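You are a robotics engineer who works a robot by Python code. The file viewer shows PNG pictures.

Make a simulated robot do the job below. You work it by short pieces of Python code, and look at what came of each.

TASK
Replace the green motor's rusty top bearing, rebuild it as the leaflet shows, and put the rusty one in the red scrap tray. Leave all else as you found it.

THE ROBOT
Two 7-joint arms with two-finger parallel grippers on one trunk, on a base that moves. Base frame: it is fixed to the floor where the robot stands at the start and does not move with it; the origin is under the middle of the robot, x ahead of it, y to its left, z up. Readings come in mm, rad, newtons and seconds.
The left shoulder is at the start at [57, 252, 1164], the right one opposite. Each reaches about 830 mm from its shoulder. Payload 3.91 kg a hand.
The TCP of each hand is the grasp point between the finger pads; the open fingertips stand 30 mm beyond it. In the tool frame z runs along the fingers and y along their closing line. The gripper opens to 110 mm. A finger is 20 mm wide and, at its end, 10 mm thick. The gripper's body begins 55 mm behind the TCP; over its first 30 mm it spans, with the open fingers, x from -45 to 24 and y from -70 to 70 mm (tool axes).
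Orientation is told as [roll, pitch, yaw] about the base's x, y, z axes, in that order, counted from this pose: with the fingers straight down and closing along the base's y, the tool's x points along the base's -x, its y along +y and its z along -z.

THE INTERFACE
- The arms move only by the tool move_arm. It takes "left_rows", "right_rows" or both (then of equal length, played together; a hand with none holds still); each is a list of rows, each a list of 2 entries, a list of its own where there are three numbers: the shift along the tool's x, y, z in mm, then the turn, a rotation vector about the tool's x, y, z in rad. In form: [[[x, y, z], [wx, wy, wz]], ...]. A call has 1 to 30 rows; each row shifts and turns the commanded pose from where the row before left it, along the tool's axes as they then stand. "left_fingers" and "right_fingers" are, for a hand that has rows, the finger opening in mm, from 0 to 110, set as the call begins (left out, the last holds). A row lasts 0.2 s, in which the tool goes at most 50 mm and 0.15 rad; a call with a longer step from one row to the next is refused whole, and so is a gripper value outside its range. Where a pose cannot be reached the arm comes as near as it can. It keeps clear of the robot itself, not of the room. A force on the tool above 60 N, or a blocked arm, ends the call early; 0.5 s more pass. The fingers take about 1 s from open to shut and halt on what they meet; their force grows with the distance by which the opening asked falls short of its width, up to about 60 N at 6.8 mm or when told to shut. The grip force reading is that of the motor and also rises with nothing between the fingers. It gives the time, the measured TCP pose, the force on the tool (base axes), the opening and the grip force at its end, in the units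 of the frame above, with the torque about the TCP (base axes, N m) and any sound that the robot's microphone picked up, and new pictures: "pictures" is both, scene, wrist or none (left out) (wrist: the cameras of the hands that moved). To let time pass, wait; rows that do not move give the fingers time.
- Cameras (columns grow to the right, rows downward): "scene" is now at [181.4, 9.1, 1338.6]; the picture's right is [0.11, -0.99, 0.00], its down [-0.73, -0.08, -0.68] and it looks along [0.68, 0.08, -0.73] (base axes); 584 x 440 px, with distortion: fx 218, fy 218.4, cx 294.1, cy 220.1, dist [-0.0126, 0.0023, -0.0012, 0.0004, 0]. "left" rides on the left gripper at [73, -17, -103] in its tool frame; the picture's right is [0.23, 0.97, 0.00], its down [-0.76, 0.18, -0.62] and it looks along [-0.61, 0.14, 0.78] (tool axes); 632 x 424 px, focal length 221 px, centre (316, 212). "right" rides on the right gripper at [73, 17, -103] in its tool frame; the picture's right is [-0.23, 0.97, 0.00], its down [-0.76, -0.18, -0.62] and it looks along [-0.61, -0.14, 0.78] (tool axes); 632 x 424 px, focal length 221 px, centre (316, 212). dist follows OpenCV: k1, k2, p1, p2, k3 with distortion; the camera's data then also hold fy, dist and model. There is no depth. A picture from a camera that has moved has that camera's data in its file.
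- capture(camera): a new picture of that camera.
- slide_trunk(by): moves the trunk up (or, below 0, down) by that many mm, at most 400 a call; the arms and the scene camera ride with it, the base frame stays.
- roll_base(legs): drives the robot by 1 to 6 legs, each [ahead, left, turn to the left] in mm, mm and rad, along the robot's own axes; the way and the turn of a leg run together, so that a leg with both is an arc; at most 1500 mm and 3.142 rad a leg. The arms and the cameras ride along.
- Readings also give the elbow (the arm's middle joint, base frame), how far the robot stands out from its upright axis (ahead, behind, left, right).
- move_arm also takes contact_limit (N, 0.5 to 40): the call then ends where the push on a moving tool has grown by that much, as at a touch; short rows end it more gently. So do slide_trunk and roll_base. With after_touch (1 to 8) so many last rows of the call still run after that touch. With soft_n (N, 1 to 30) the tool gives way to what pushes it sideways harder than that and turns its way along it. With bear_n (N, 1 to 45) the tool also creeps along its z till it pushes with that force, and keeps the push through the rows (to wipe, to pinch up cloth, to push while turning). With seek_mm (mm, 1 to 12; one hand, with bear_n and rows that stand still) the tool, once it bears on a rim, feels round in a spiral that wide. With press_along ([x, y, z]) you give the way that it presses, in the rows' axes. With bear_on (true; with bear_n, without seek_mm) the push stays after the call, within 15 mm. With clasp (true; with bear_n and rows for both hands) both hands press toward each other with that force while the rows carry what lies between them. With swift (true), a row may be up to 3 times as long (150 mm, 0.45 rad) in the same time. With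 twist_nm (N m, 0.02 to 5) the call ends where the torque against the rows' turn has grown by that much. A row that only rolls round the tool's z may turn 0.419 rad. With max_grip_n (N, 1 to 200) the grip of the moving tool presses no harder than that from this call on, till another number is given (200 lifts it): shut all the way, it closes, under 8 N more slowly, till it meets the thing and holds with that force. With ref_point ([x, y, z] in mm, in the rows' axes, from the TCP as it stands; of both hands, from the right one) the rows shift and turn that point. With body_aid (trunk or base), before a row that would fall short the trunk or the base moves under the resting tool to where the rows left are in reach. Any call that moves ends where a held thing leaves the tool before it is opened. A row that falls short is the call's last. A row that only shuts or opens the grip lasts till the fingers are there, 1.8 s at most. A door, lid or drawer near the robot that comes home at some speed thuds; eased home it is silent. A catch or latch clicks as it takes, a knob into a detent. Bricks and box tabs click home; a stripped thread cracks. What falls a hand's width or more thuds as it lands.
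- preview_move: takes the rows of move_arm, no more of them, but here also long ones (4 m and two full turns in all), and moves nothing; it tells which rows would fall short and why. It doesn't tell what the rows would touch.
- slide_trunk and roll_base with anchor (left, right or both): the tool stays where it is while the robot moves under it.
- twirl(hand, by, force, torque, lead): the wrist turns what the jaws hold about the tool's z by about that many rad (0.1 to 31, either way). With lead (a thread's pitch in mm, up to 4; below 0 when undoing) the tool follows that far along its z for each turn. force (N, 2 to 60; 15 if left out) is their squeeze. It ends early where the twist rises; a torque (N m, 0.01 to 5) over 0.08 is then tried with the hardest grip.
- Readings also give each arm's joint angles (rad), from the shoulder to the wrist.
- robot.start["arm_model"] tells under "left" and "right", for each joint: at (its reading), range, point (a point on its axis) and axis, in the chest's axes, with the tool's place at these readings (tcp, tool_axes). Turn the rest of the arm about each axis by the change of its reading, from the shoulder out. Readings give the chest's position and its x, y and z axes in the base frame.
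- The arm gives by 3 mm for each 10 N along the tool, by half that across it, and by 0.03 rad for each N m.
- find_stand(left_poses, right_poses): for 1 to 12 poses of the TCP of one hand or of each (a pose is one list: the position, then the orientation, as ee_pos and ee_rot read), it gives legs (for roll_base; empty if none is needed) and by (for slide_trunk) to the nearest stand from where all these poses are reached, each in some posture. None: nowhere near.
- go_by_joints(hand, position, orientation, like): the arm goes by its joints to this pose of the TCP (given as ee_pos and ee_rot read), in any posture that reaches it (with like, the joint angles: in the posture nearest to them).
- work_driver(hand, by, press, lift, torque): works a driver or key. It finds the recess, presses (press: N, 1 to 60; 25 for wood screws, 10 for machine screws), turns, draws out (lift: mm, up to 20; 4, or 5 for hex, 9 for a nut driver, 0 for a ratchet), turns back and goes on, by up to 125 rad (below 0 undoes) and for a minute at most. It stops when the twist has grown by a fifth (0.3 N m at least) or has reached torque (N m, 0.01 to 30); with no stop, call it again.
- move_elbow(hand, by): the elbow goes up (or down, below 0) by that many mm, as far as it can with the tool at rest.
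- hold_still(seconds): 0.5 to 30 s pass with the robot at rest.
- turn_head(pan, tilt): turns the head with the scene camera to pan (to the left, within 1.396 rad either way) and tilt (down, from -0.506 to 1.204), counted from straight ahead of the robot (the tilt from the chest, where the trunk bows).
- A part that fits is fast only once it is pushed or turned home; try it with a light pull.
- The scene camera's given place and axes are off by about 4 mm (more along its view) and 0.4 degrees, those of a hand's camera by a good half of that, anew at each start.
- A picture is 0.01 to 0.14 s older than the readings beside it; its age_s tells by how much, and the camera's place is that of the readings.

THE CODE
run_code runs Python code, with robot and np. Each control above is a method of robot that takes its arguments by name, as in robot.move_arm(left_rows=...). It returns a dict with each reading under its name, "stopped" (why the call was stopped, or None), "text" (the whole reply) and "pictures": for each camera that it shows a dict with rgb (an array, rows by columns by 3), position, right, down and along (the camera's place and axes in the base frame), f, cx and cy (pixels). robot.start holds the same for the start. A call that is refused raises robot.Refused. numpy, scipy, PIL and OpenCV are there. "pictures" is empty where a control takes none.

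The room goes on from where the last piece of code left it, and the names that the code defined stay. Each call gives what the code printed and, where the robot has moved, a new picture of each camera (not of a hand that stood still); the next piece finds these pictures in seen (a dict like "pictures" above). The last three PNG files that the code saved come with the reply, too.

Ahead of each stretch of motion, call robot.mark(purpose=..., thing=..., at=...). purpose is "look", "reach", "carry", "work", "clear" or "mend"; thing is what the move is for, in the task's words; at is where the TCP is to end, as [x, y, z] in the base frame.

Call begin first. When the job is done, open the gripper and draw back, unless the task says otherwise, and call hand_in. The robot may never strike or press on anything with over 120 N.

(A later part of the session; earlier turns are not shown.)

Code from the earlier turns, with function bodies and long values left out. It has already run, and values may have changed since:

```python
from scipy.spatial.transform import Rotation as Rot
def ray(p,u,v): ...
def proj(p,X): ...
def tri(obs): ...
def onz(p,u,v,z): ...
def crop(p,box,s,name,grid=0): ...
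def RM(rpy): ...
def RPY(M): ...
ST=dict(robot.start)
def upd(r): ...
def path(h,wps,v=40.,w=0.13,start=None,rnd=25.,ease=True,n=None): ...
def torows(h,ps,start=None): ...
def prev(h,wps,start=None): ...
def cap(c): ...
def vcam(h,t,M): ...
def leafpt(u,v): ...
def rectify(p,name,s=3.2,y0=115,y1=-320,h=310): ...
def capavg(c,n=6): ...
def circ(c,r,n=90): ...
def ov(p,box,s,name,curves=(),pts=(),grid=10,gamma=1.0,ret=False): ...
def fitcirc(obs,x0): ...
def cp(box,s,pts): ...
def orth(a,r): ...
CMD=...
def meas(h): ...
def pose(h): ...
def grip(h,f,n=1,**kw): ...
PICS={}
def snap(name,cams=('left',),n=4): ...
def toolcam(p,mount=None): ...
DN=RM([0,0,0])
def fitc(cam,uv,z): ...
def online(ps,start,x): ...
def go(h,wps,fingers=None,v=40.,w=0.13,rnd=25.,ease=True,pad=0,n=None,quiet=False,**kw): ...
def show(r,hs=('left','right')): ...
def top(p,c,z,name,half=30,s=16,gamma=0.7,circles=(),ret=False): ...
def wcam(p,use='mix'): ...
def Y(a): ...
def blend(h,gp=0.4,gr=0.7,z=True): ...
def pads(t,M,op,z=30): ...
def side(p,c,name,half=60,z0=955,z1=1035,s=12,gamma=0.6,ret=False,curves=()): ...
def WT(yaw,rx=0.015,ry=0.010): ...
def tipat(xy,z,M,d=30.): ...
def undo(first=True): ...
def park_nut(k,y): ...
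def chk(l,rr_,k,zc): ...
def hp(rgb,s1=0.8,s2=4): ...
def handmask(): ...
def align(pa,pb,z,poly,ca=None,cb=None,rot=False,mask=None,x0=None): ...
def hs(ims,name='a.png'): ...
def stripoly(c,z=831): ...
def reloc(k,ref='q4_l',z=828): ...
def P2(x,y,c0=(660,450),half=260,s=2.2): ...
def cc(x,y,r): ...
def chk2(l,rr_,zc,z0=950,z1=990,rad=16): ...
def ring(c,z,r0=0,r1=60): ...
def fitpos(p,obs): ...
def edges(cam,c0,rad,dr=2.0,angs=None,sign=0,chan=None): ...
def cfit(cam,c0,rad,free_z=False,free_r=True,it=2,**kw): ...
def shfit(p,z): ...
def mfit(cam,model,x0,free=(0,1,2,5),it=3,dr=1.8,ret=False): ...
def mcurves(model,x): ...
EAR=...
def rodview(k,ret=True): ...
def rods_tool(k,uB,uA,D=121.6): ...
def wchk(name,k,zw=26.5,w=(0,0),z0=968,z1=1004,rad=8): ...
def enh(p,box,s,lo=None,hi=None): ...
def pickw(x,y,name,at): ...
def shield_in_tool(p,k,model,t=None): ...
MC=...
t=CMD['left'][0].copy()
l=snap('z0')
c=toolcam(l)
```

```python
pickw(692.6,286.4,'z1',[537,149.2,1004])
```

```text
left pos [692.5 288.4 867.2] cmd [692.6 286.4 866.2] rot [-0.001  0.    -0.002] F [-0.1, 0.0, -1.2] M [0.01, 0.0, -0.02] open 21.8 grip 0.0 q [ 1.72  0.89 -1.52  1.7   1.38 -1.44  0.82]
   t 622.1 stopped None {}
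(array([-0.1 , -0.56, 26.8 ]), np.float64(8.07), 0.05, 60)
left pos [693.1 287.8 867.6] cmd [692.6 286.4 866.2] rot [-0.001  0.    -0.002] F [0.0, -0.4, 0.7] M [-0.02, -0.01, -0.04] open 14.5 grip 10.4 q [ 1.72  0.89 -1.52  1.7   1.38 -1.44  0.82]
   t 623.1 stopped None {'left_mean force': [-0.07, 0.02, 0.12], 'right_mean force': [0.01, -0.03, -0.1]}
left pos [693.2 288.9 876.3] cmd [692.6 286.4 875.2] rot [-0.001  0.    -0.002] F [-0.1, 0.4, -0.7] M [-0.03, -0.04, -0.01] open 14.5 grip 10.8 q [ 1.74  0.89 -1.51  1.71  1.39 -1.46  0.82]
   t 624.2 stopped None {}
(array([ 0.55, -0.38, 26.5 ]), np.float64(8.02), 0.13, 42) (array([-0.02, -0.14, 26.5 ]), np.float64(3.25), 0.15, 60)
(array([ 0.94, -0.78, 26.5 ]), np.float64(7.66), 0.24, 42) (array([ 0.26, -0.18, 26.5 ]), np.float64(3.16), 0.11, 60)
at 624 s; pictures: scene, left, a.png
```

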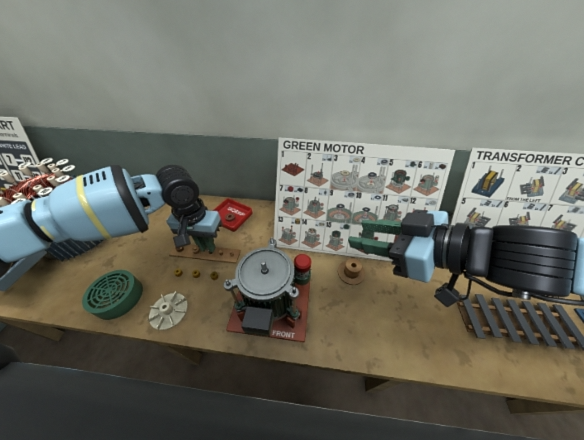

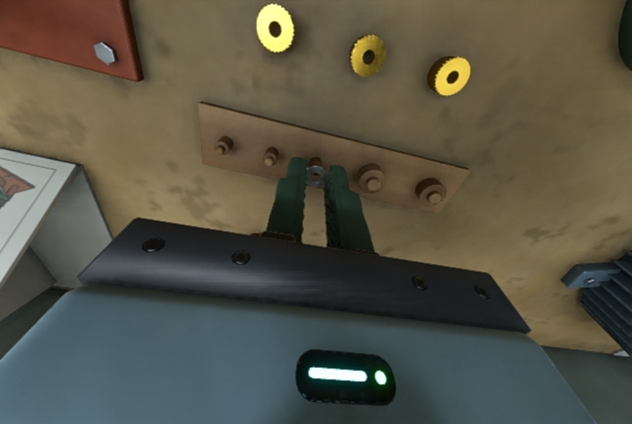

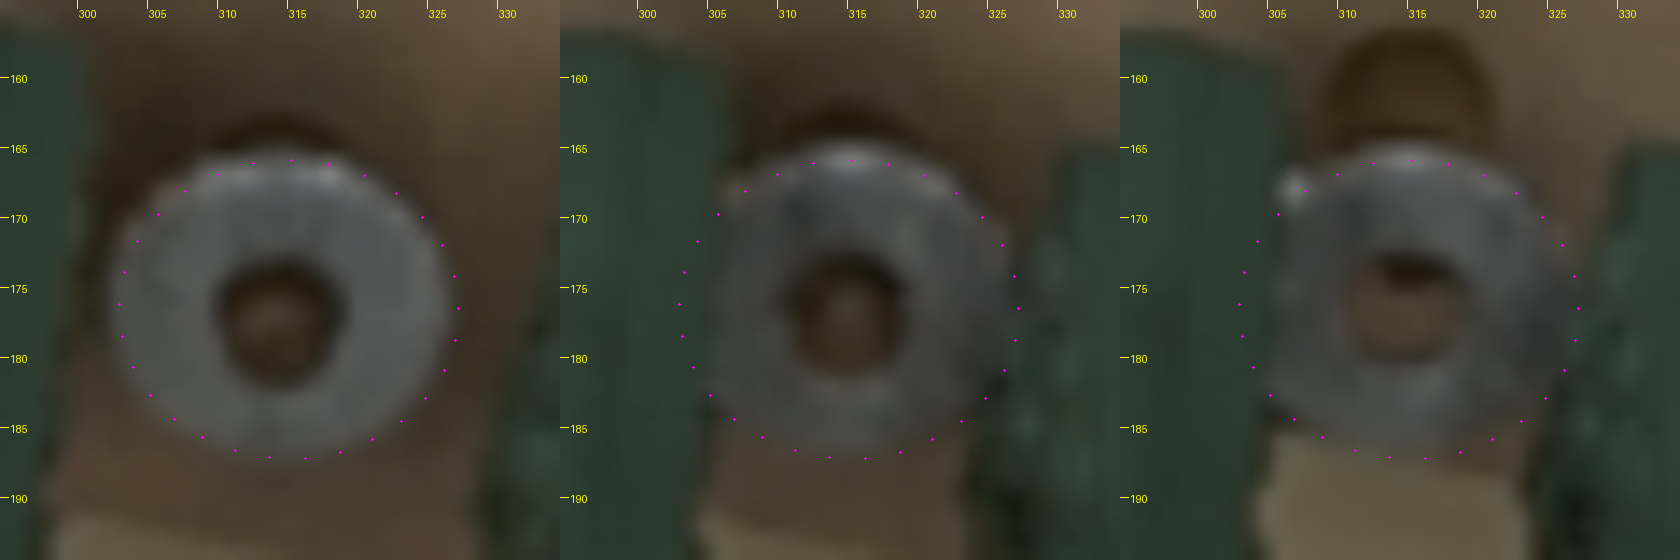

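```python
r=go('left',[((688,282,940),None),((600,215,1040),Y(-0.4)),((536.7,148.9,1042),Y(-0.63)),((536.7,148.9,1019.5),Y(-0.63))],v=38,rnd=20)
c=wchk('z2','A',w=(-0.3,-0.1),zw=27.7)
hs([enh(PICS[k],(300,142,332,192),15) for k in('z2_l','wa2_l')],'b.png')
```

```text
left pos [ 537.   149.8 1020.5] cmd [ 536.7  148.9 1019.5] rot [ 0.     0.003 -0.628] F [0.6, -0.6, 0.0] M [0.0, -0.01, 0.03] open 14.5 grip 10.3 q [ 1.98  0.74 -1.39  2.29  1.68 -1.71  0.93]
   t 626.8 stopped None {}
at 627 s; pictures: scene, left, a.png, b.png
```

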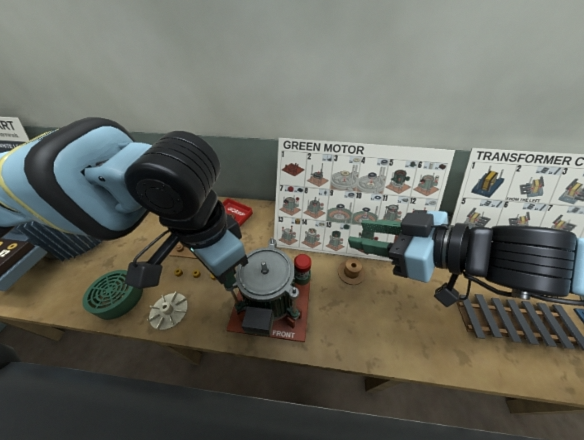

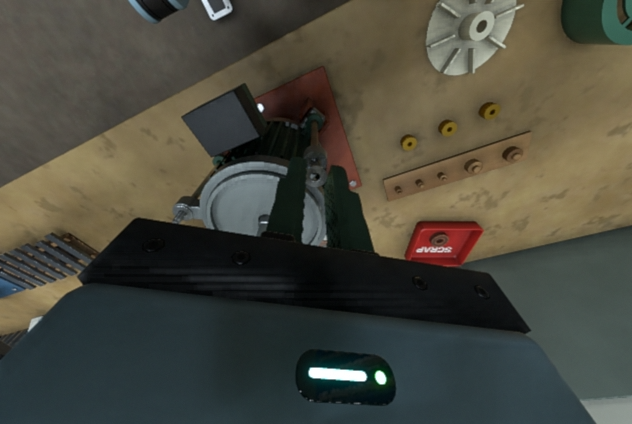

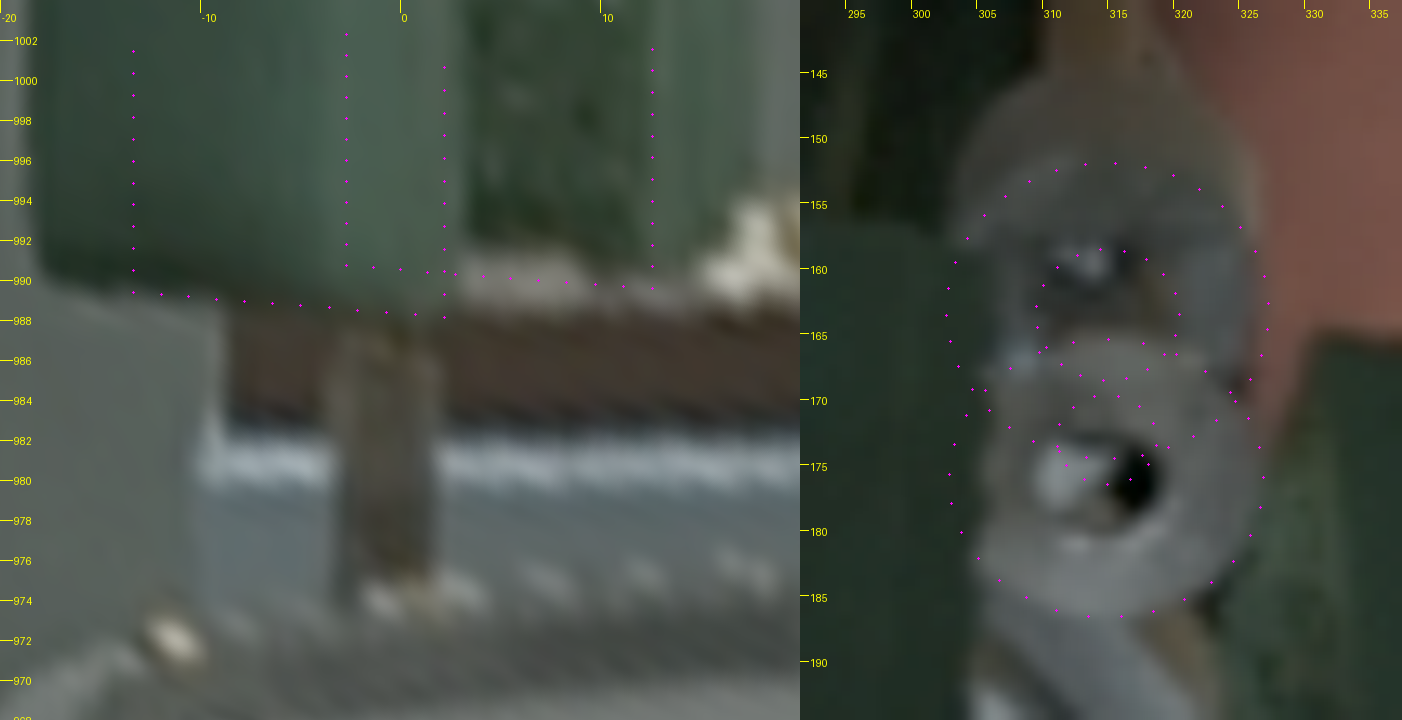

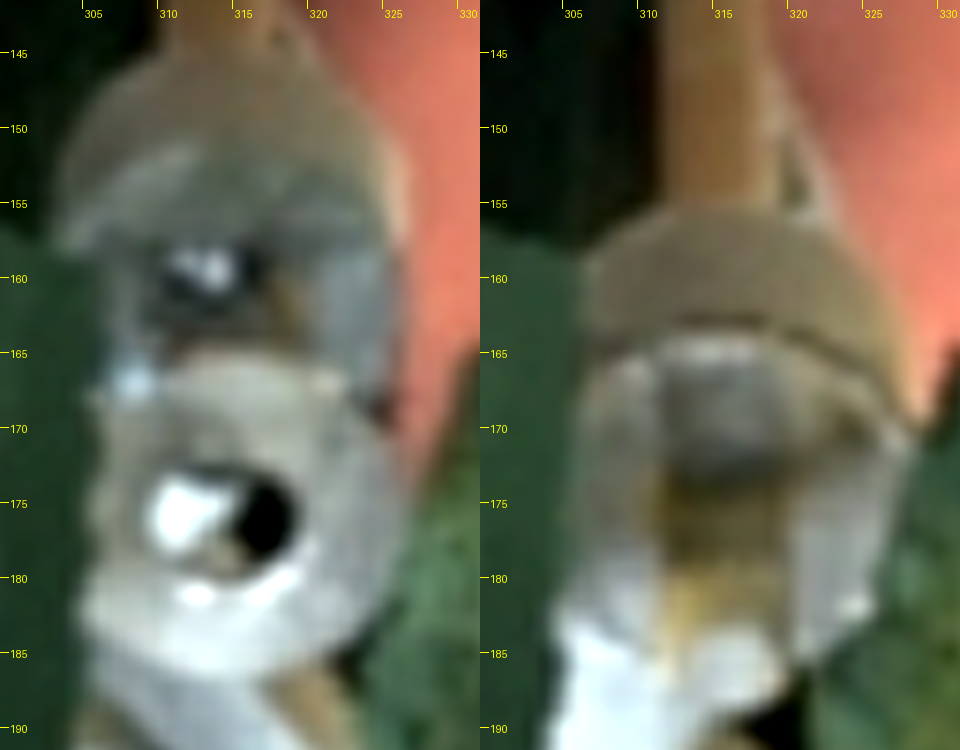

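```python
MA=[((0,0,0),56,np.arange(-50,35,3),0),((0,0,-5),46,np.r_[np.arange(-110,25,4)],0),((0,0,-5),50,np.r_[np.arange(-50,25,4)],0),(EAR['B'],9,np.arange(-150,-30,10),0),(EAR['A'],9,np.arange(30,130,10),0),(EAR['A']+[0,0,11.5],9,np.arange(-10,90,10),0)]
for k in('wa0_l','wa2_l','z2_l'):print(k,shield_in_tool(PICS[k],'A',MA))
x=shield_in_tool(PICS['z2_l'],'A',MA)[0]
ov(toolcam(PICS['z2_l']),(160,120,350,260),8,'a.png',curves=mcurves(MA,x),gamma=0.7)
```

```text
wa0_l (array([-65.    , -31.47  ,  36.23  ,   0.0125,  -0.0024,  -0.6139]), 0.56, 92, array([-1.47, -2.08, 36.93]), array([-1.39, -1.93, 22.63]))
wa2_l (array([-65.49  , -29.78  ,  34.05  ,   0.0035,  -0.001 ,  -0.6018]), 1.05, 90, array([-2.32,  0.38, 34.26]), array([-2.29,  0.42, 19.96]))
z2_l (array([-62.34  , -29.7   ,  45.05  ,   0.0009,  -0.0029,  -0.6224]), 0.33, 98, array([ 1.44, -0.85, 45.24]), array([ 1.48, -0.85, 30.94]))
at 627 s; pictures: a.png
```

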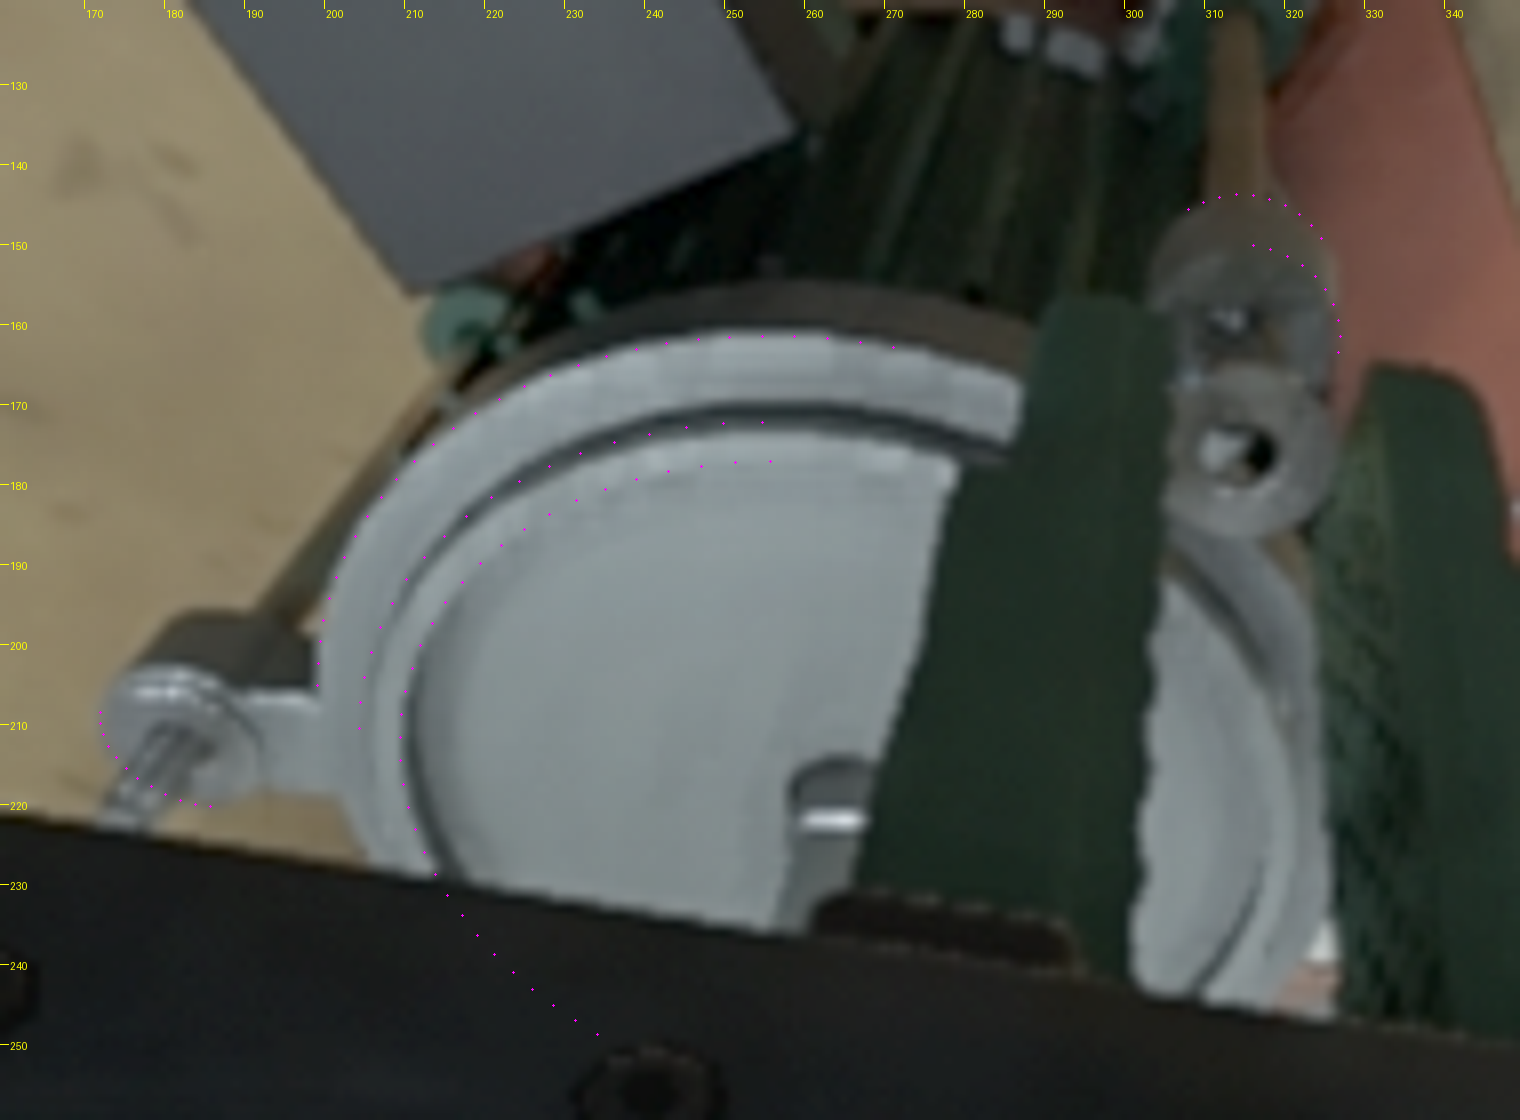

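```python
t=CMD['left'][0].copy()
r=go('left',[(t+[-1.6,0.35,-0.4],None),(t+[-1.6,0.35,-7.5],None)],v=0.8,rnd=0.1,ease=False,contact_limit=2.4)
c=wchk('z3','A',w=(-0.3,-0.1),zw=27.7)
hs([enh(PICS[k],(300,142,332,192),15,10,130) for k in('z2_l','z3_l')],'b.png')
```

```text
left pos [ 535.5  151.  1016.9] cmd [ 535.1  149.2 1016.9] rot [-0.001  0.002 -0.626] F [-0.1, 0.2, 0.1] M [-0.01, 0.02, 0.01] open 14.5 grip 11.2 q [ 1.97  0.74 -1.4   2.3   1.67 -1.7   0.94]
   t 629.2 stopped stopped in row 10 (left hand): the force on the tool changed by as much as was asked; the commanded pose now lies on the row's line, as far along as the tool got {}
at 629 s; pictures: scene, left, a.png, b.png
```

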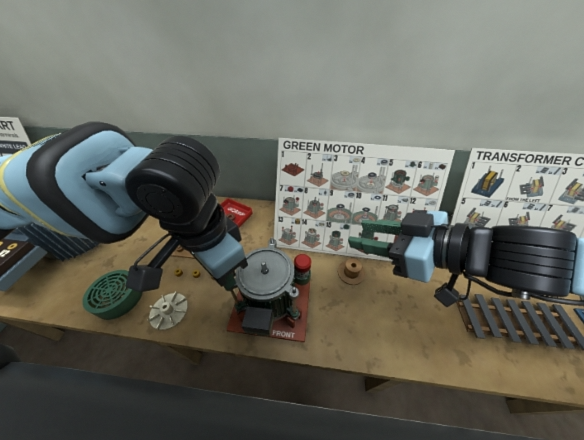

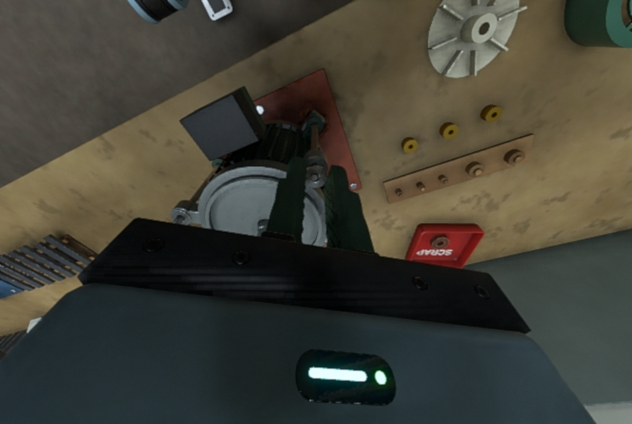

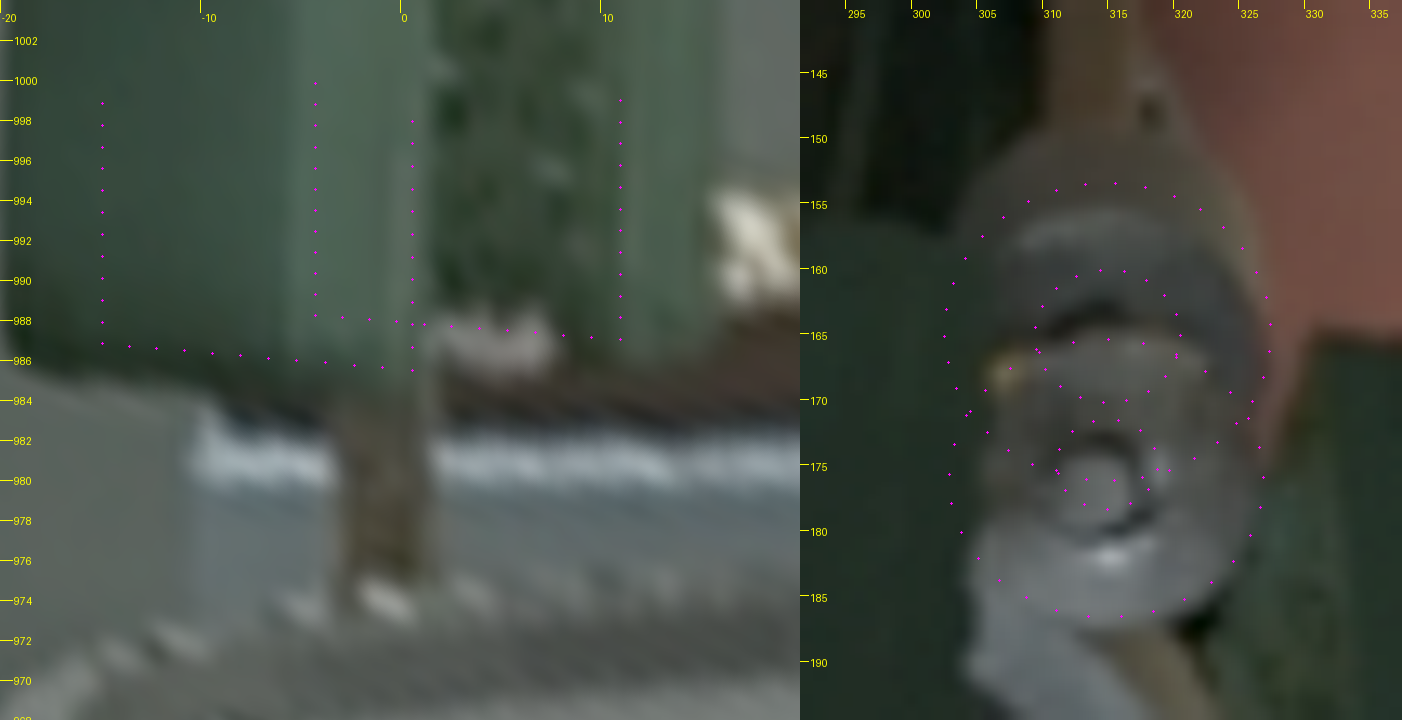

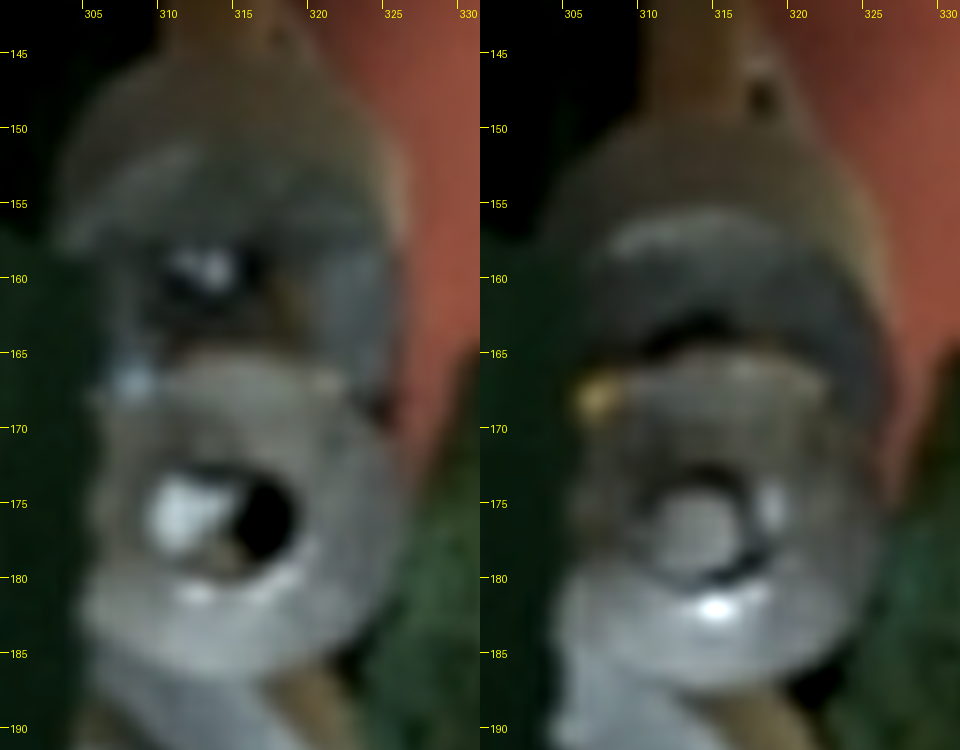

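```python
t=CMD['left'][0].copy()
r=go('left',[(t+[-0.3,-0.55,0],None),(t+[-0.3,-0.55,-6],None)],v=0.8,rnd=0.1,ease=False,contact_limit=2.6)
c=wchk('z4','A',w=(-0.3,-0.1),zw=27.7)
hs([enh(PICS[k],(300,142,332,192),15,10,130) for k in('z3_l','z4_l')],'b.png')
```

```text
left pos [ 536.9  150.  1010.6] cmd [ 534.8  148.7 1010.9] rot [-0.001  0.002 -0.626] F [0.0, 0.6, 1.0] M [0.0, 0.01, -0.02] open 14.5 grip 10.7 q [ 1.96  0.74 -1.4   2.3   1.66 -1.7   0.94]
   t 631.4 stopped None {}
at 631 s; pictures: scene, left, a.png, b.png
```

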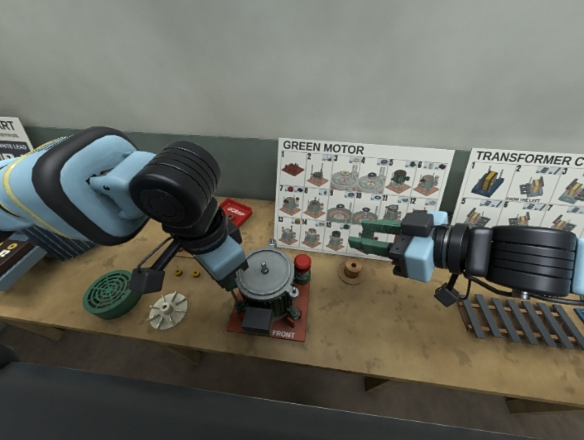

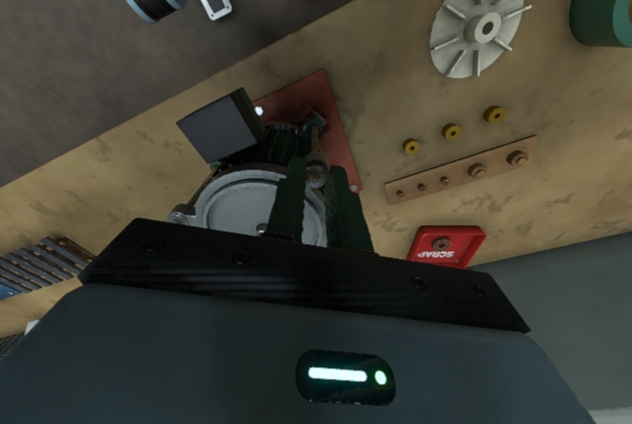

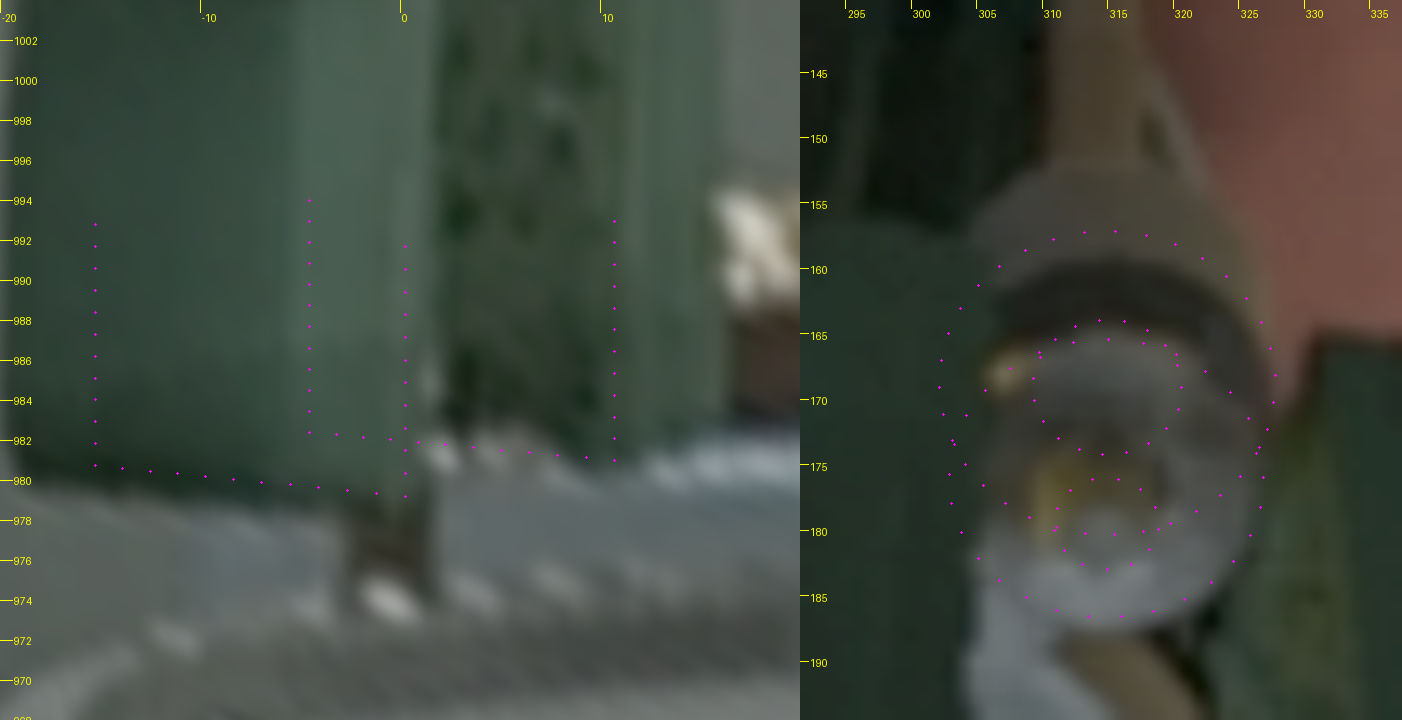

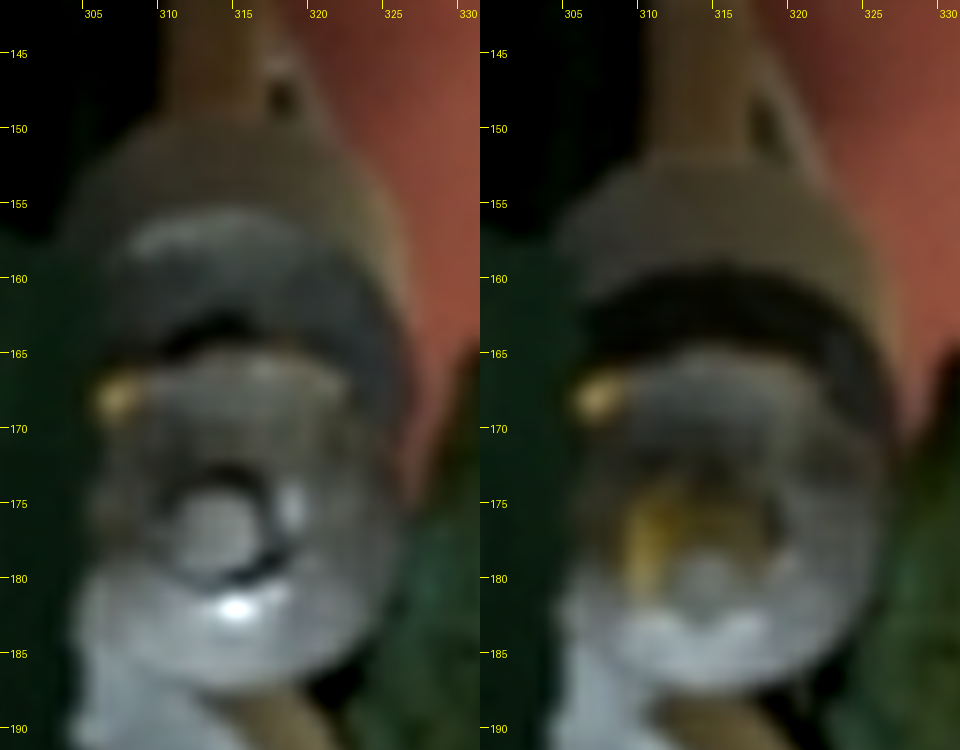

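```python
t=CMD['left'][0].copy()
r=go('left',[((t[0]+0.1,t[1]-0.2,1004.5),None)],v=1.3,ease=False,contact_limit=2.6)
c=wchk('z5','A',w=(-0.3,-0.1),zw=27.7)
print({k:v for k,v in ST.items() if k not in robot.start and k!='text'})
for k in PICS:
    if (k[0] in 'ab' or k.startswith('c1') and len(k)>4 or k.startswith('off')) and k.endswith('_l'): print(k,PICS[k]['meas'][0],PICS[k]['cmd'][0].round(1),PICS[k]['open'],Rot.from_matrix(DN.T@PICS[k]['meas'][1]).as_rotvec().round(3))
```

```text
left pos [ 535.9  150.3 1005.2] cmd [ 534.9  148.5 1004.5] rot [-0.001  0.002 -0.626] F [-0.2, -0.2, 0.2] M [-0.01, 0.0, -0.01] open 14.5 grip 10.7 q [ 1.95  0.74 -1.41  2.3   1.64 -1.69  0.94]
   t 632.7 stopped None {}
{"right joints allow a turn about the tool's z of": [6.283, -1.222], "left joints allow a turn about the tool's z of": [3.84, -2.094], 'left_mean force': [-0.07, 0.02, 0.12], 'right_mean force': [0.01, -0.03, -0.1], 'heard': 'pop', 'stopped in row 7 (left hand)': "the force on the tool changed by as much as was asked; the commanded pose now lies on the row's line, as far along as the tool got", 'fingers rolled': -9.425, 'strokes': 4, 'stopped in row 6 (left hand)': "the force on the tool changed by as much as was asked; the commanded pose now lies on the row's line, as far along as the tool got", 'stopped in row 3 (left hand)': "the force on the tool changed by as much as was asked; the commanded pose now lies on the row's line, as far along as the tool got", 'stopped in row 9 (left hand)': "the force on the tool changed by as much as was asked; the commanded pose now lies on the row's line, as far along as the tool got", 'left_still pressing with': 3, 'stopped in row 10 (left hand)': "the force on the tool changed by as much as was asked; the commanded pose now lies on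 the row's line, as far along as the tool got", 'stopped in row 11 (left hand)': "the force on the tool changed by as much as was asked; the commanded pose now lies on the row's line, as far along as the tool got", 'stopped in row 19 (right hand)': "the force on the tool changed by as much as was asked; the commanded pose now lies on the row's line, as far along as the tool got", 'stopped in row 14 (left hand)': "the force on the tool changed by as much as was asked; the commanded pose now lies on the row's line, as far along as the tool got", 'stopped in row 2 (left hand)': "the force on the tool changed by as much as was asked; the commanded pose now lies on the row's line, as far along as the tool got"}
b1_l [ 534.9   28.2 1026.2] [ 535.    27.6 1026. ] 34.1 [-0.003  0.002  0.603]
b2_l [ 535.    26.7 1011.7] [ 535.    26.7 1011.7] 27.0 [ 0.    -0.001  0.596]
b3_l [ 535.8   26.9 1014.8] [ 535.8   26.9 1014.8] 26.2 [-0.008  0.003 -0.818]
b4_l [ 535.3   25.7 1020.2] [ 535.3   25.7 1020.2] 16.0 [-0.009  0.005 -0.818]
b5_l [623.3 251.5 863.2] [625. 250. 864.] 15.4 [-0.005  0.01  -0.004]
b6_l [623.7 251.1 855.7] [625.  250.  855.7] 15.4 [-0.005  0.008 -0.004]
c10_l [ 638.8   85.7 1024.7] [ 641.1   87.  1026. ] 28.3 [ 0.004  0.002 -0.   ]
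c11_l [ 640.8   87.1 1012.6] [ 640.8   87.1 1012.6] 28.2 [ 0.001 -0.004 -1.235]
c12_l [ 640.5   85.8 1018.7] [ 640.5   85.8 1018.7] 16.1 [-0.    -0.002 -1.247]
offC_l [624.7 300.5 854.2] [623.8 301.1 854.2] 16.2 [ 0.001 -0.002  0.   ]
a10_l [ 536.9  148.9 1024.9] [ 536.7  149.4 1026. ] 28.5 [ 0.006 -0.001  0.003]
a11_l [ 537.   148.7 1013.5] [ 537.   148.7 1013.5] 28.2 [-0.014 -0.003 -1.062]
a12_l [ 536.5  148.9 1020.6] [ 536.5  148.9 1020.6] 17.1 [-0.012  0.001 -1.071]
offA_l [623.3 351.8 856.6] [623.3 350.2 856.6] 17.3 [-0.005  0.001 -0.003]
at 633 s; pictures: scene, left, a.png
```

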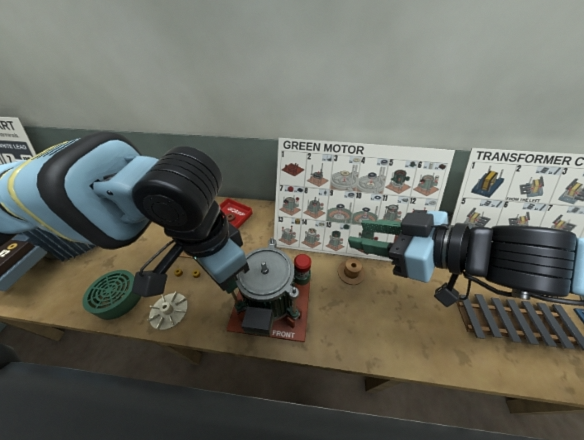

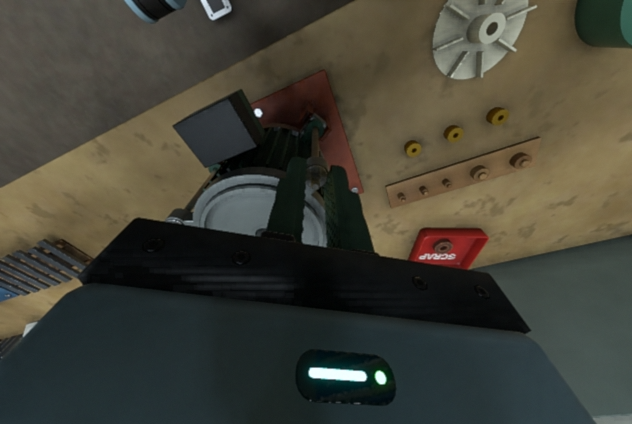

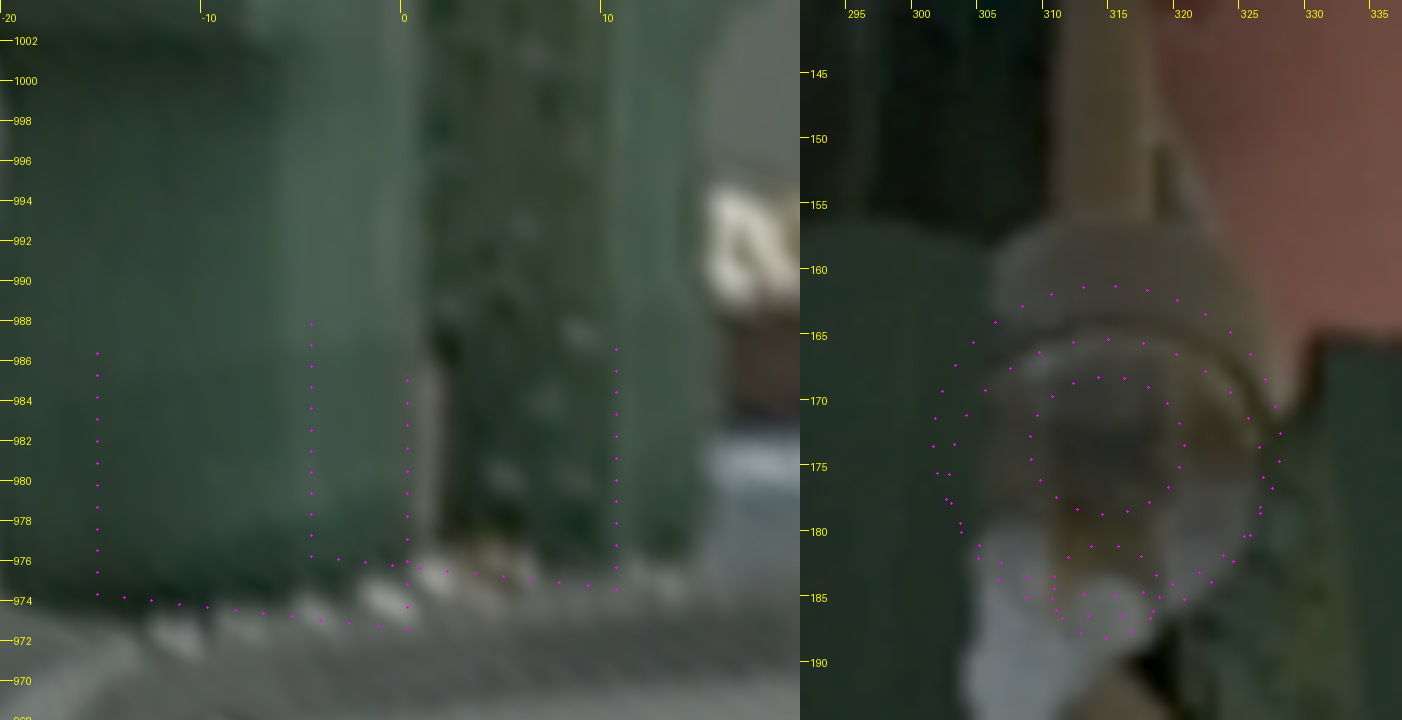

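```python
robot.mark(purpose='clear',thing='small washer',at=[535,148.5,1035])
t=CMD['left'][0].copy()
go('left',[(t+[0,0,0.6],None)],v=2,ease=False,fingers=22,pad=2,quiet=True)
go('left',[(t+[0.3,0,30],None)],v=20,quiet=True)
c=wchk('z6','A',z0=960,z1=996)
CMD['left']=(CMD['left'][0]+[0,0,-0.5],CMD['left'][1])
robot.mark(purpose='reach',thing='thumb nut',at=[623.6,251.2,855])
r=go('left',[((590,235,1030),Y(-0.3)),((623.3,250.6,940),DN),((623.3,250.6,870),DN)],v=42,rnd=30,fingers=28)
l=snap('n10')
c=toolcam(l);print(cfit(c,(0,0,37),9,sign=-1,dr=2.5,it=3,angs=np.arange(70,291,5)),cfit(c,(0,0,37),3,sign=1,dr=2.2,it=3))
hs([ov(c,(290,140,340,195),14,None,gamma=0.8,ret=True,curves=[circ((0,0,37),9,30),circ((0,0,37),3,14),circ((0,0,50),9,30)],grid=5),ov(toolcam(PICS['b6_l']),(290,140,340,195),14,None,gamma=0.8,ret=True,curves=[circ((0,0,22.7),9,30),circ((0,0,35.7),9,30)],grid=5)],'b.png')
```

```text
left pos [624.6 251.4 870.1] cmd [623.3 250.6 870. ] rot [ 0.006  0.003 -0.004] F [-0.4, -0.9, -0.3] M [0.02, 0.03, -0.01] open 28.3 grip 0.0 q [ 1.7   0.94 -1.54  1.98  1.33 -1.46  1.05]
   t 636.9 stopped None {}
(array([ 0.7 , -1.56, 37.  ]), np.float64(9.26), 0.15, 45) (array([ 0.34, -1.55, 37.  ]), np.float64(3.21), 0.05, 60)
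at 637 s; pictures: scene, left, a.png, b.png
```

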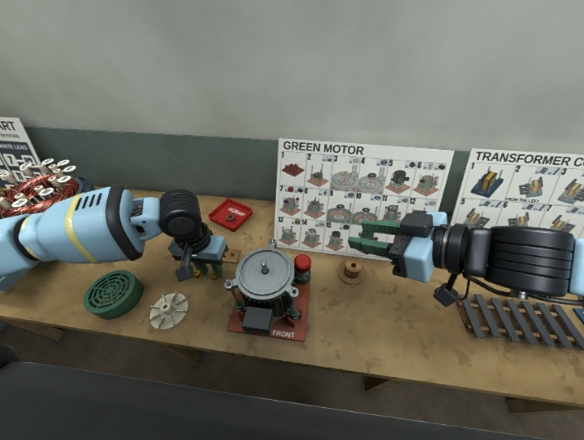

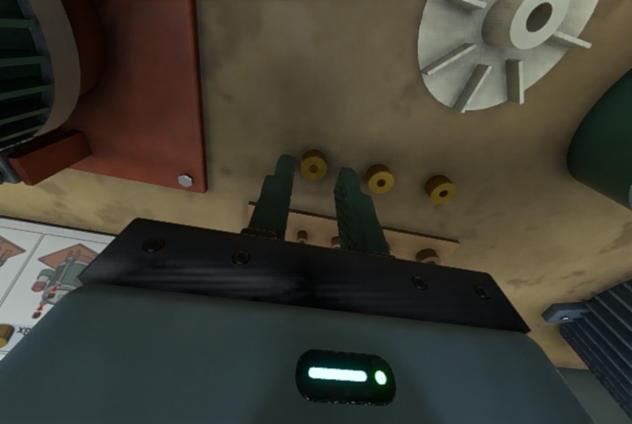

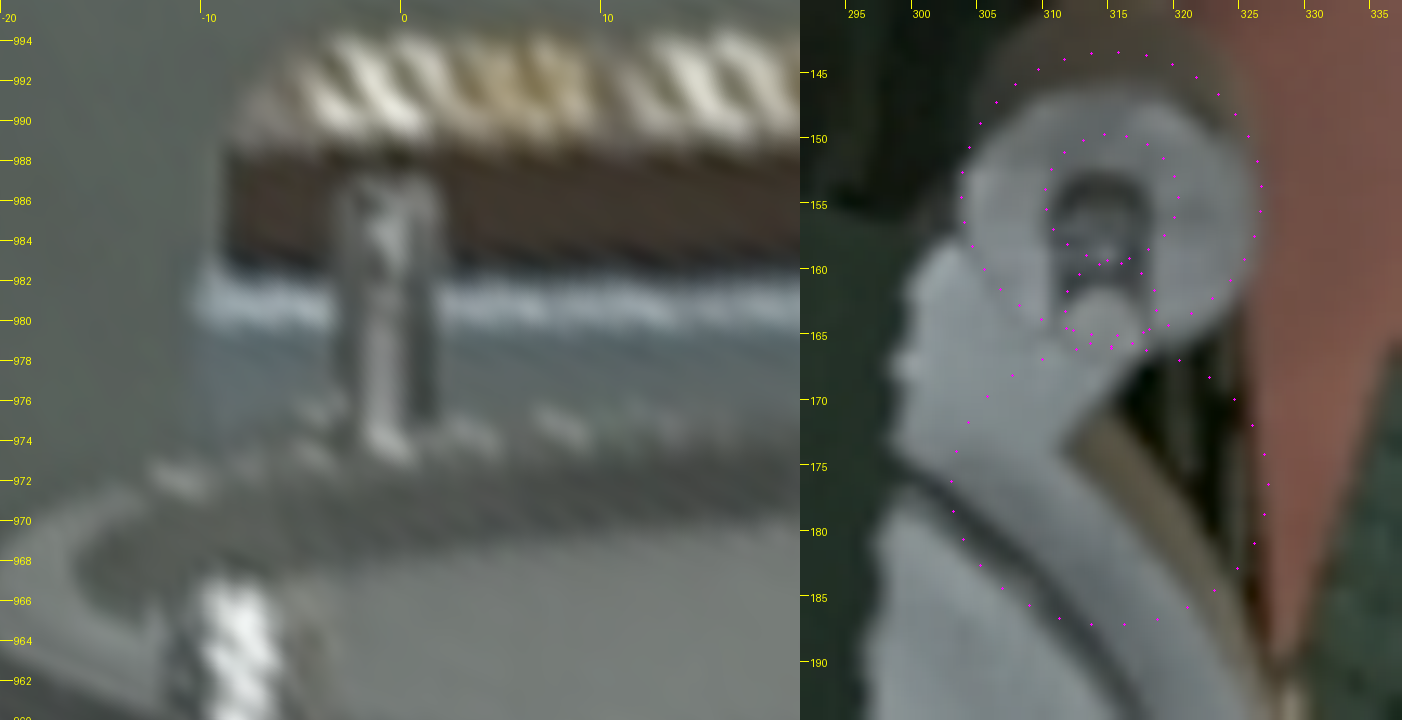

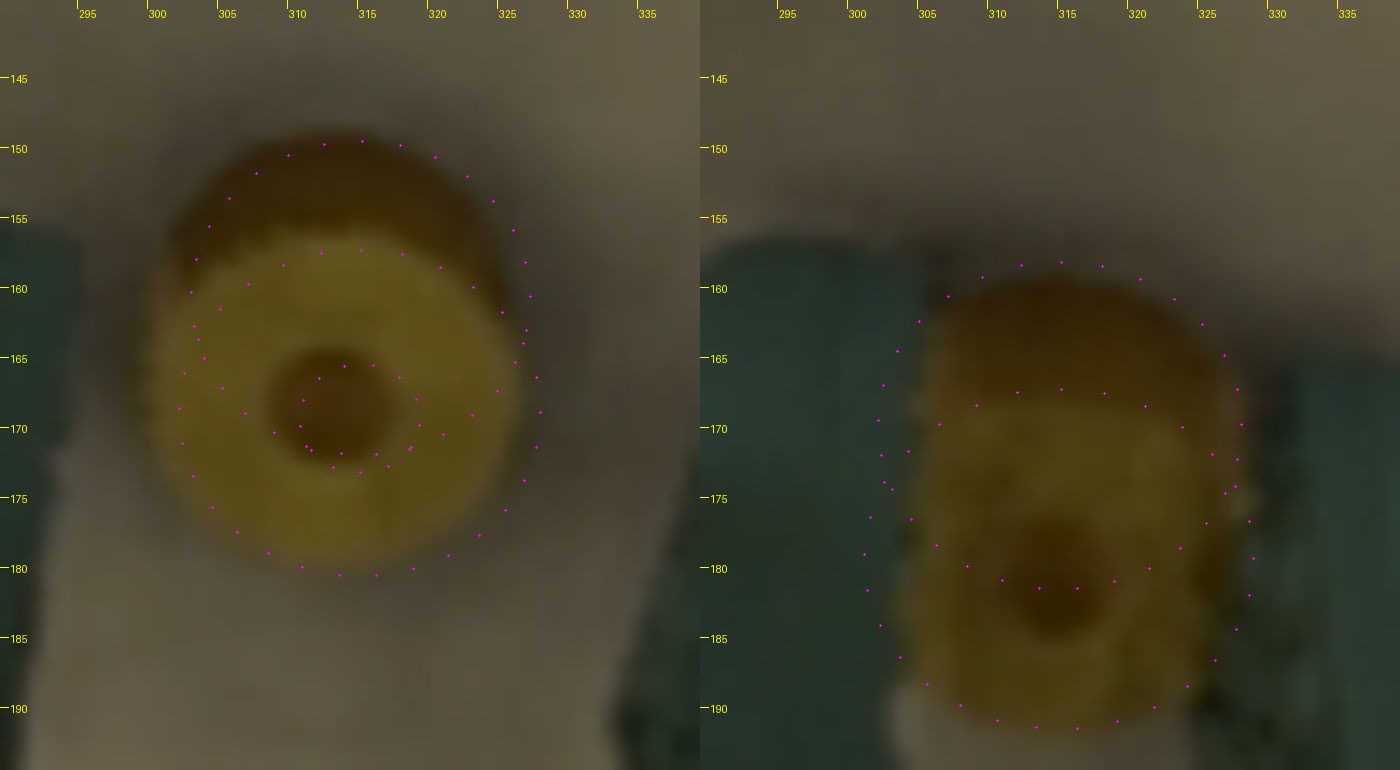

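```python
def nutfit(p,z):
    c=toolcam(p);return cfit(c,(0,0,z),3.1,sign=1,dr=2.0,it=3)
def pickn(x,y,name,z=855.2):
    r=go('left',[((x,y,z+7),DN),((x,y,z),DN)],v=3.5,rnd=1,contact_limit=3)
    l=snap(name+'a');f=nutfit(l,z-833);print(f)
    if abs(f[0][1])>1.2 or abs(f[0][0])>0.9:
        t=CMD['left'][0]+[-f[0][0]*0.8,f[0][1]*0.8,0];go('left',[(t,None)],v=2,ease=False)
    grip('left',0,max_grip_n=20)
    l=snap(name+'b');print(nutfit(l,z-833))
    hs([ov(toolcam(PICS[name+k+'_l']),(295,150,335,200),14,None,gamma=0.7,ret=True,curves=[circ((0,0,z-833),9,30),circ((0,0,z-833),3.1,14),circ((0,0,z-820),9,30)],grid=5) for k in 'ab'])
pickn(623.0,249.5,'n11')
```

```text
left pos [623.8 251.1 855.3] cmd [623.  249.5 855.2] rot [ 0.006  0.003 -0.004] F [-1.0, -0.3, 0.3] M [-0.03, 0.0, 0.04] open 28.3 grip 0.2 q [ 1.68  0.93 -1.55  1.97  1.3  -1.43  1.05]
   t 638.4 stopped None {}
(array([ 0.16, -0.22, 22.2 ]), np.float64(3.22), 0.05, 60)
left pos [623.8 251.1 855.2] cmd [623.  249.5 855.2] rot [ 0.006  0.003 -0.004] F [0.1, 0.0, 0.6] M [-0.01, 0.0, 0.01] open 16.2 grip 15.6 q [ 1.68  0.93 -1.55  1.97  1.3  -1.43  1.05]
   t 639.6 stopped None {'left_mean force': [-0.2, 0.24, -0.01], 'right_mean force': [0.17, 0.25, -0.11]}
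(array([-0.06, -0.18, 22.2 ]), np.float64(3.11), 0.19, 60)
at 640 s; pictures: scene, left, a.png
```

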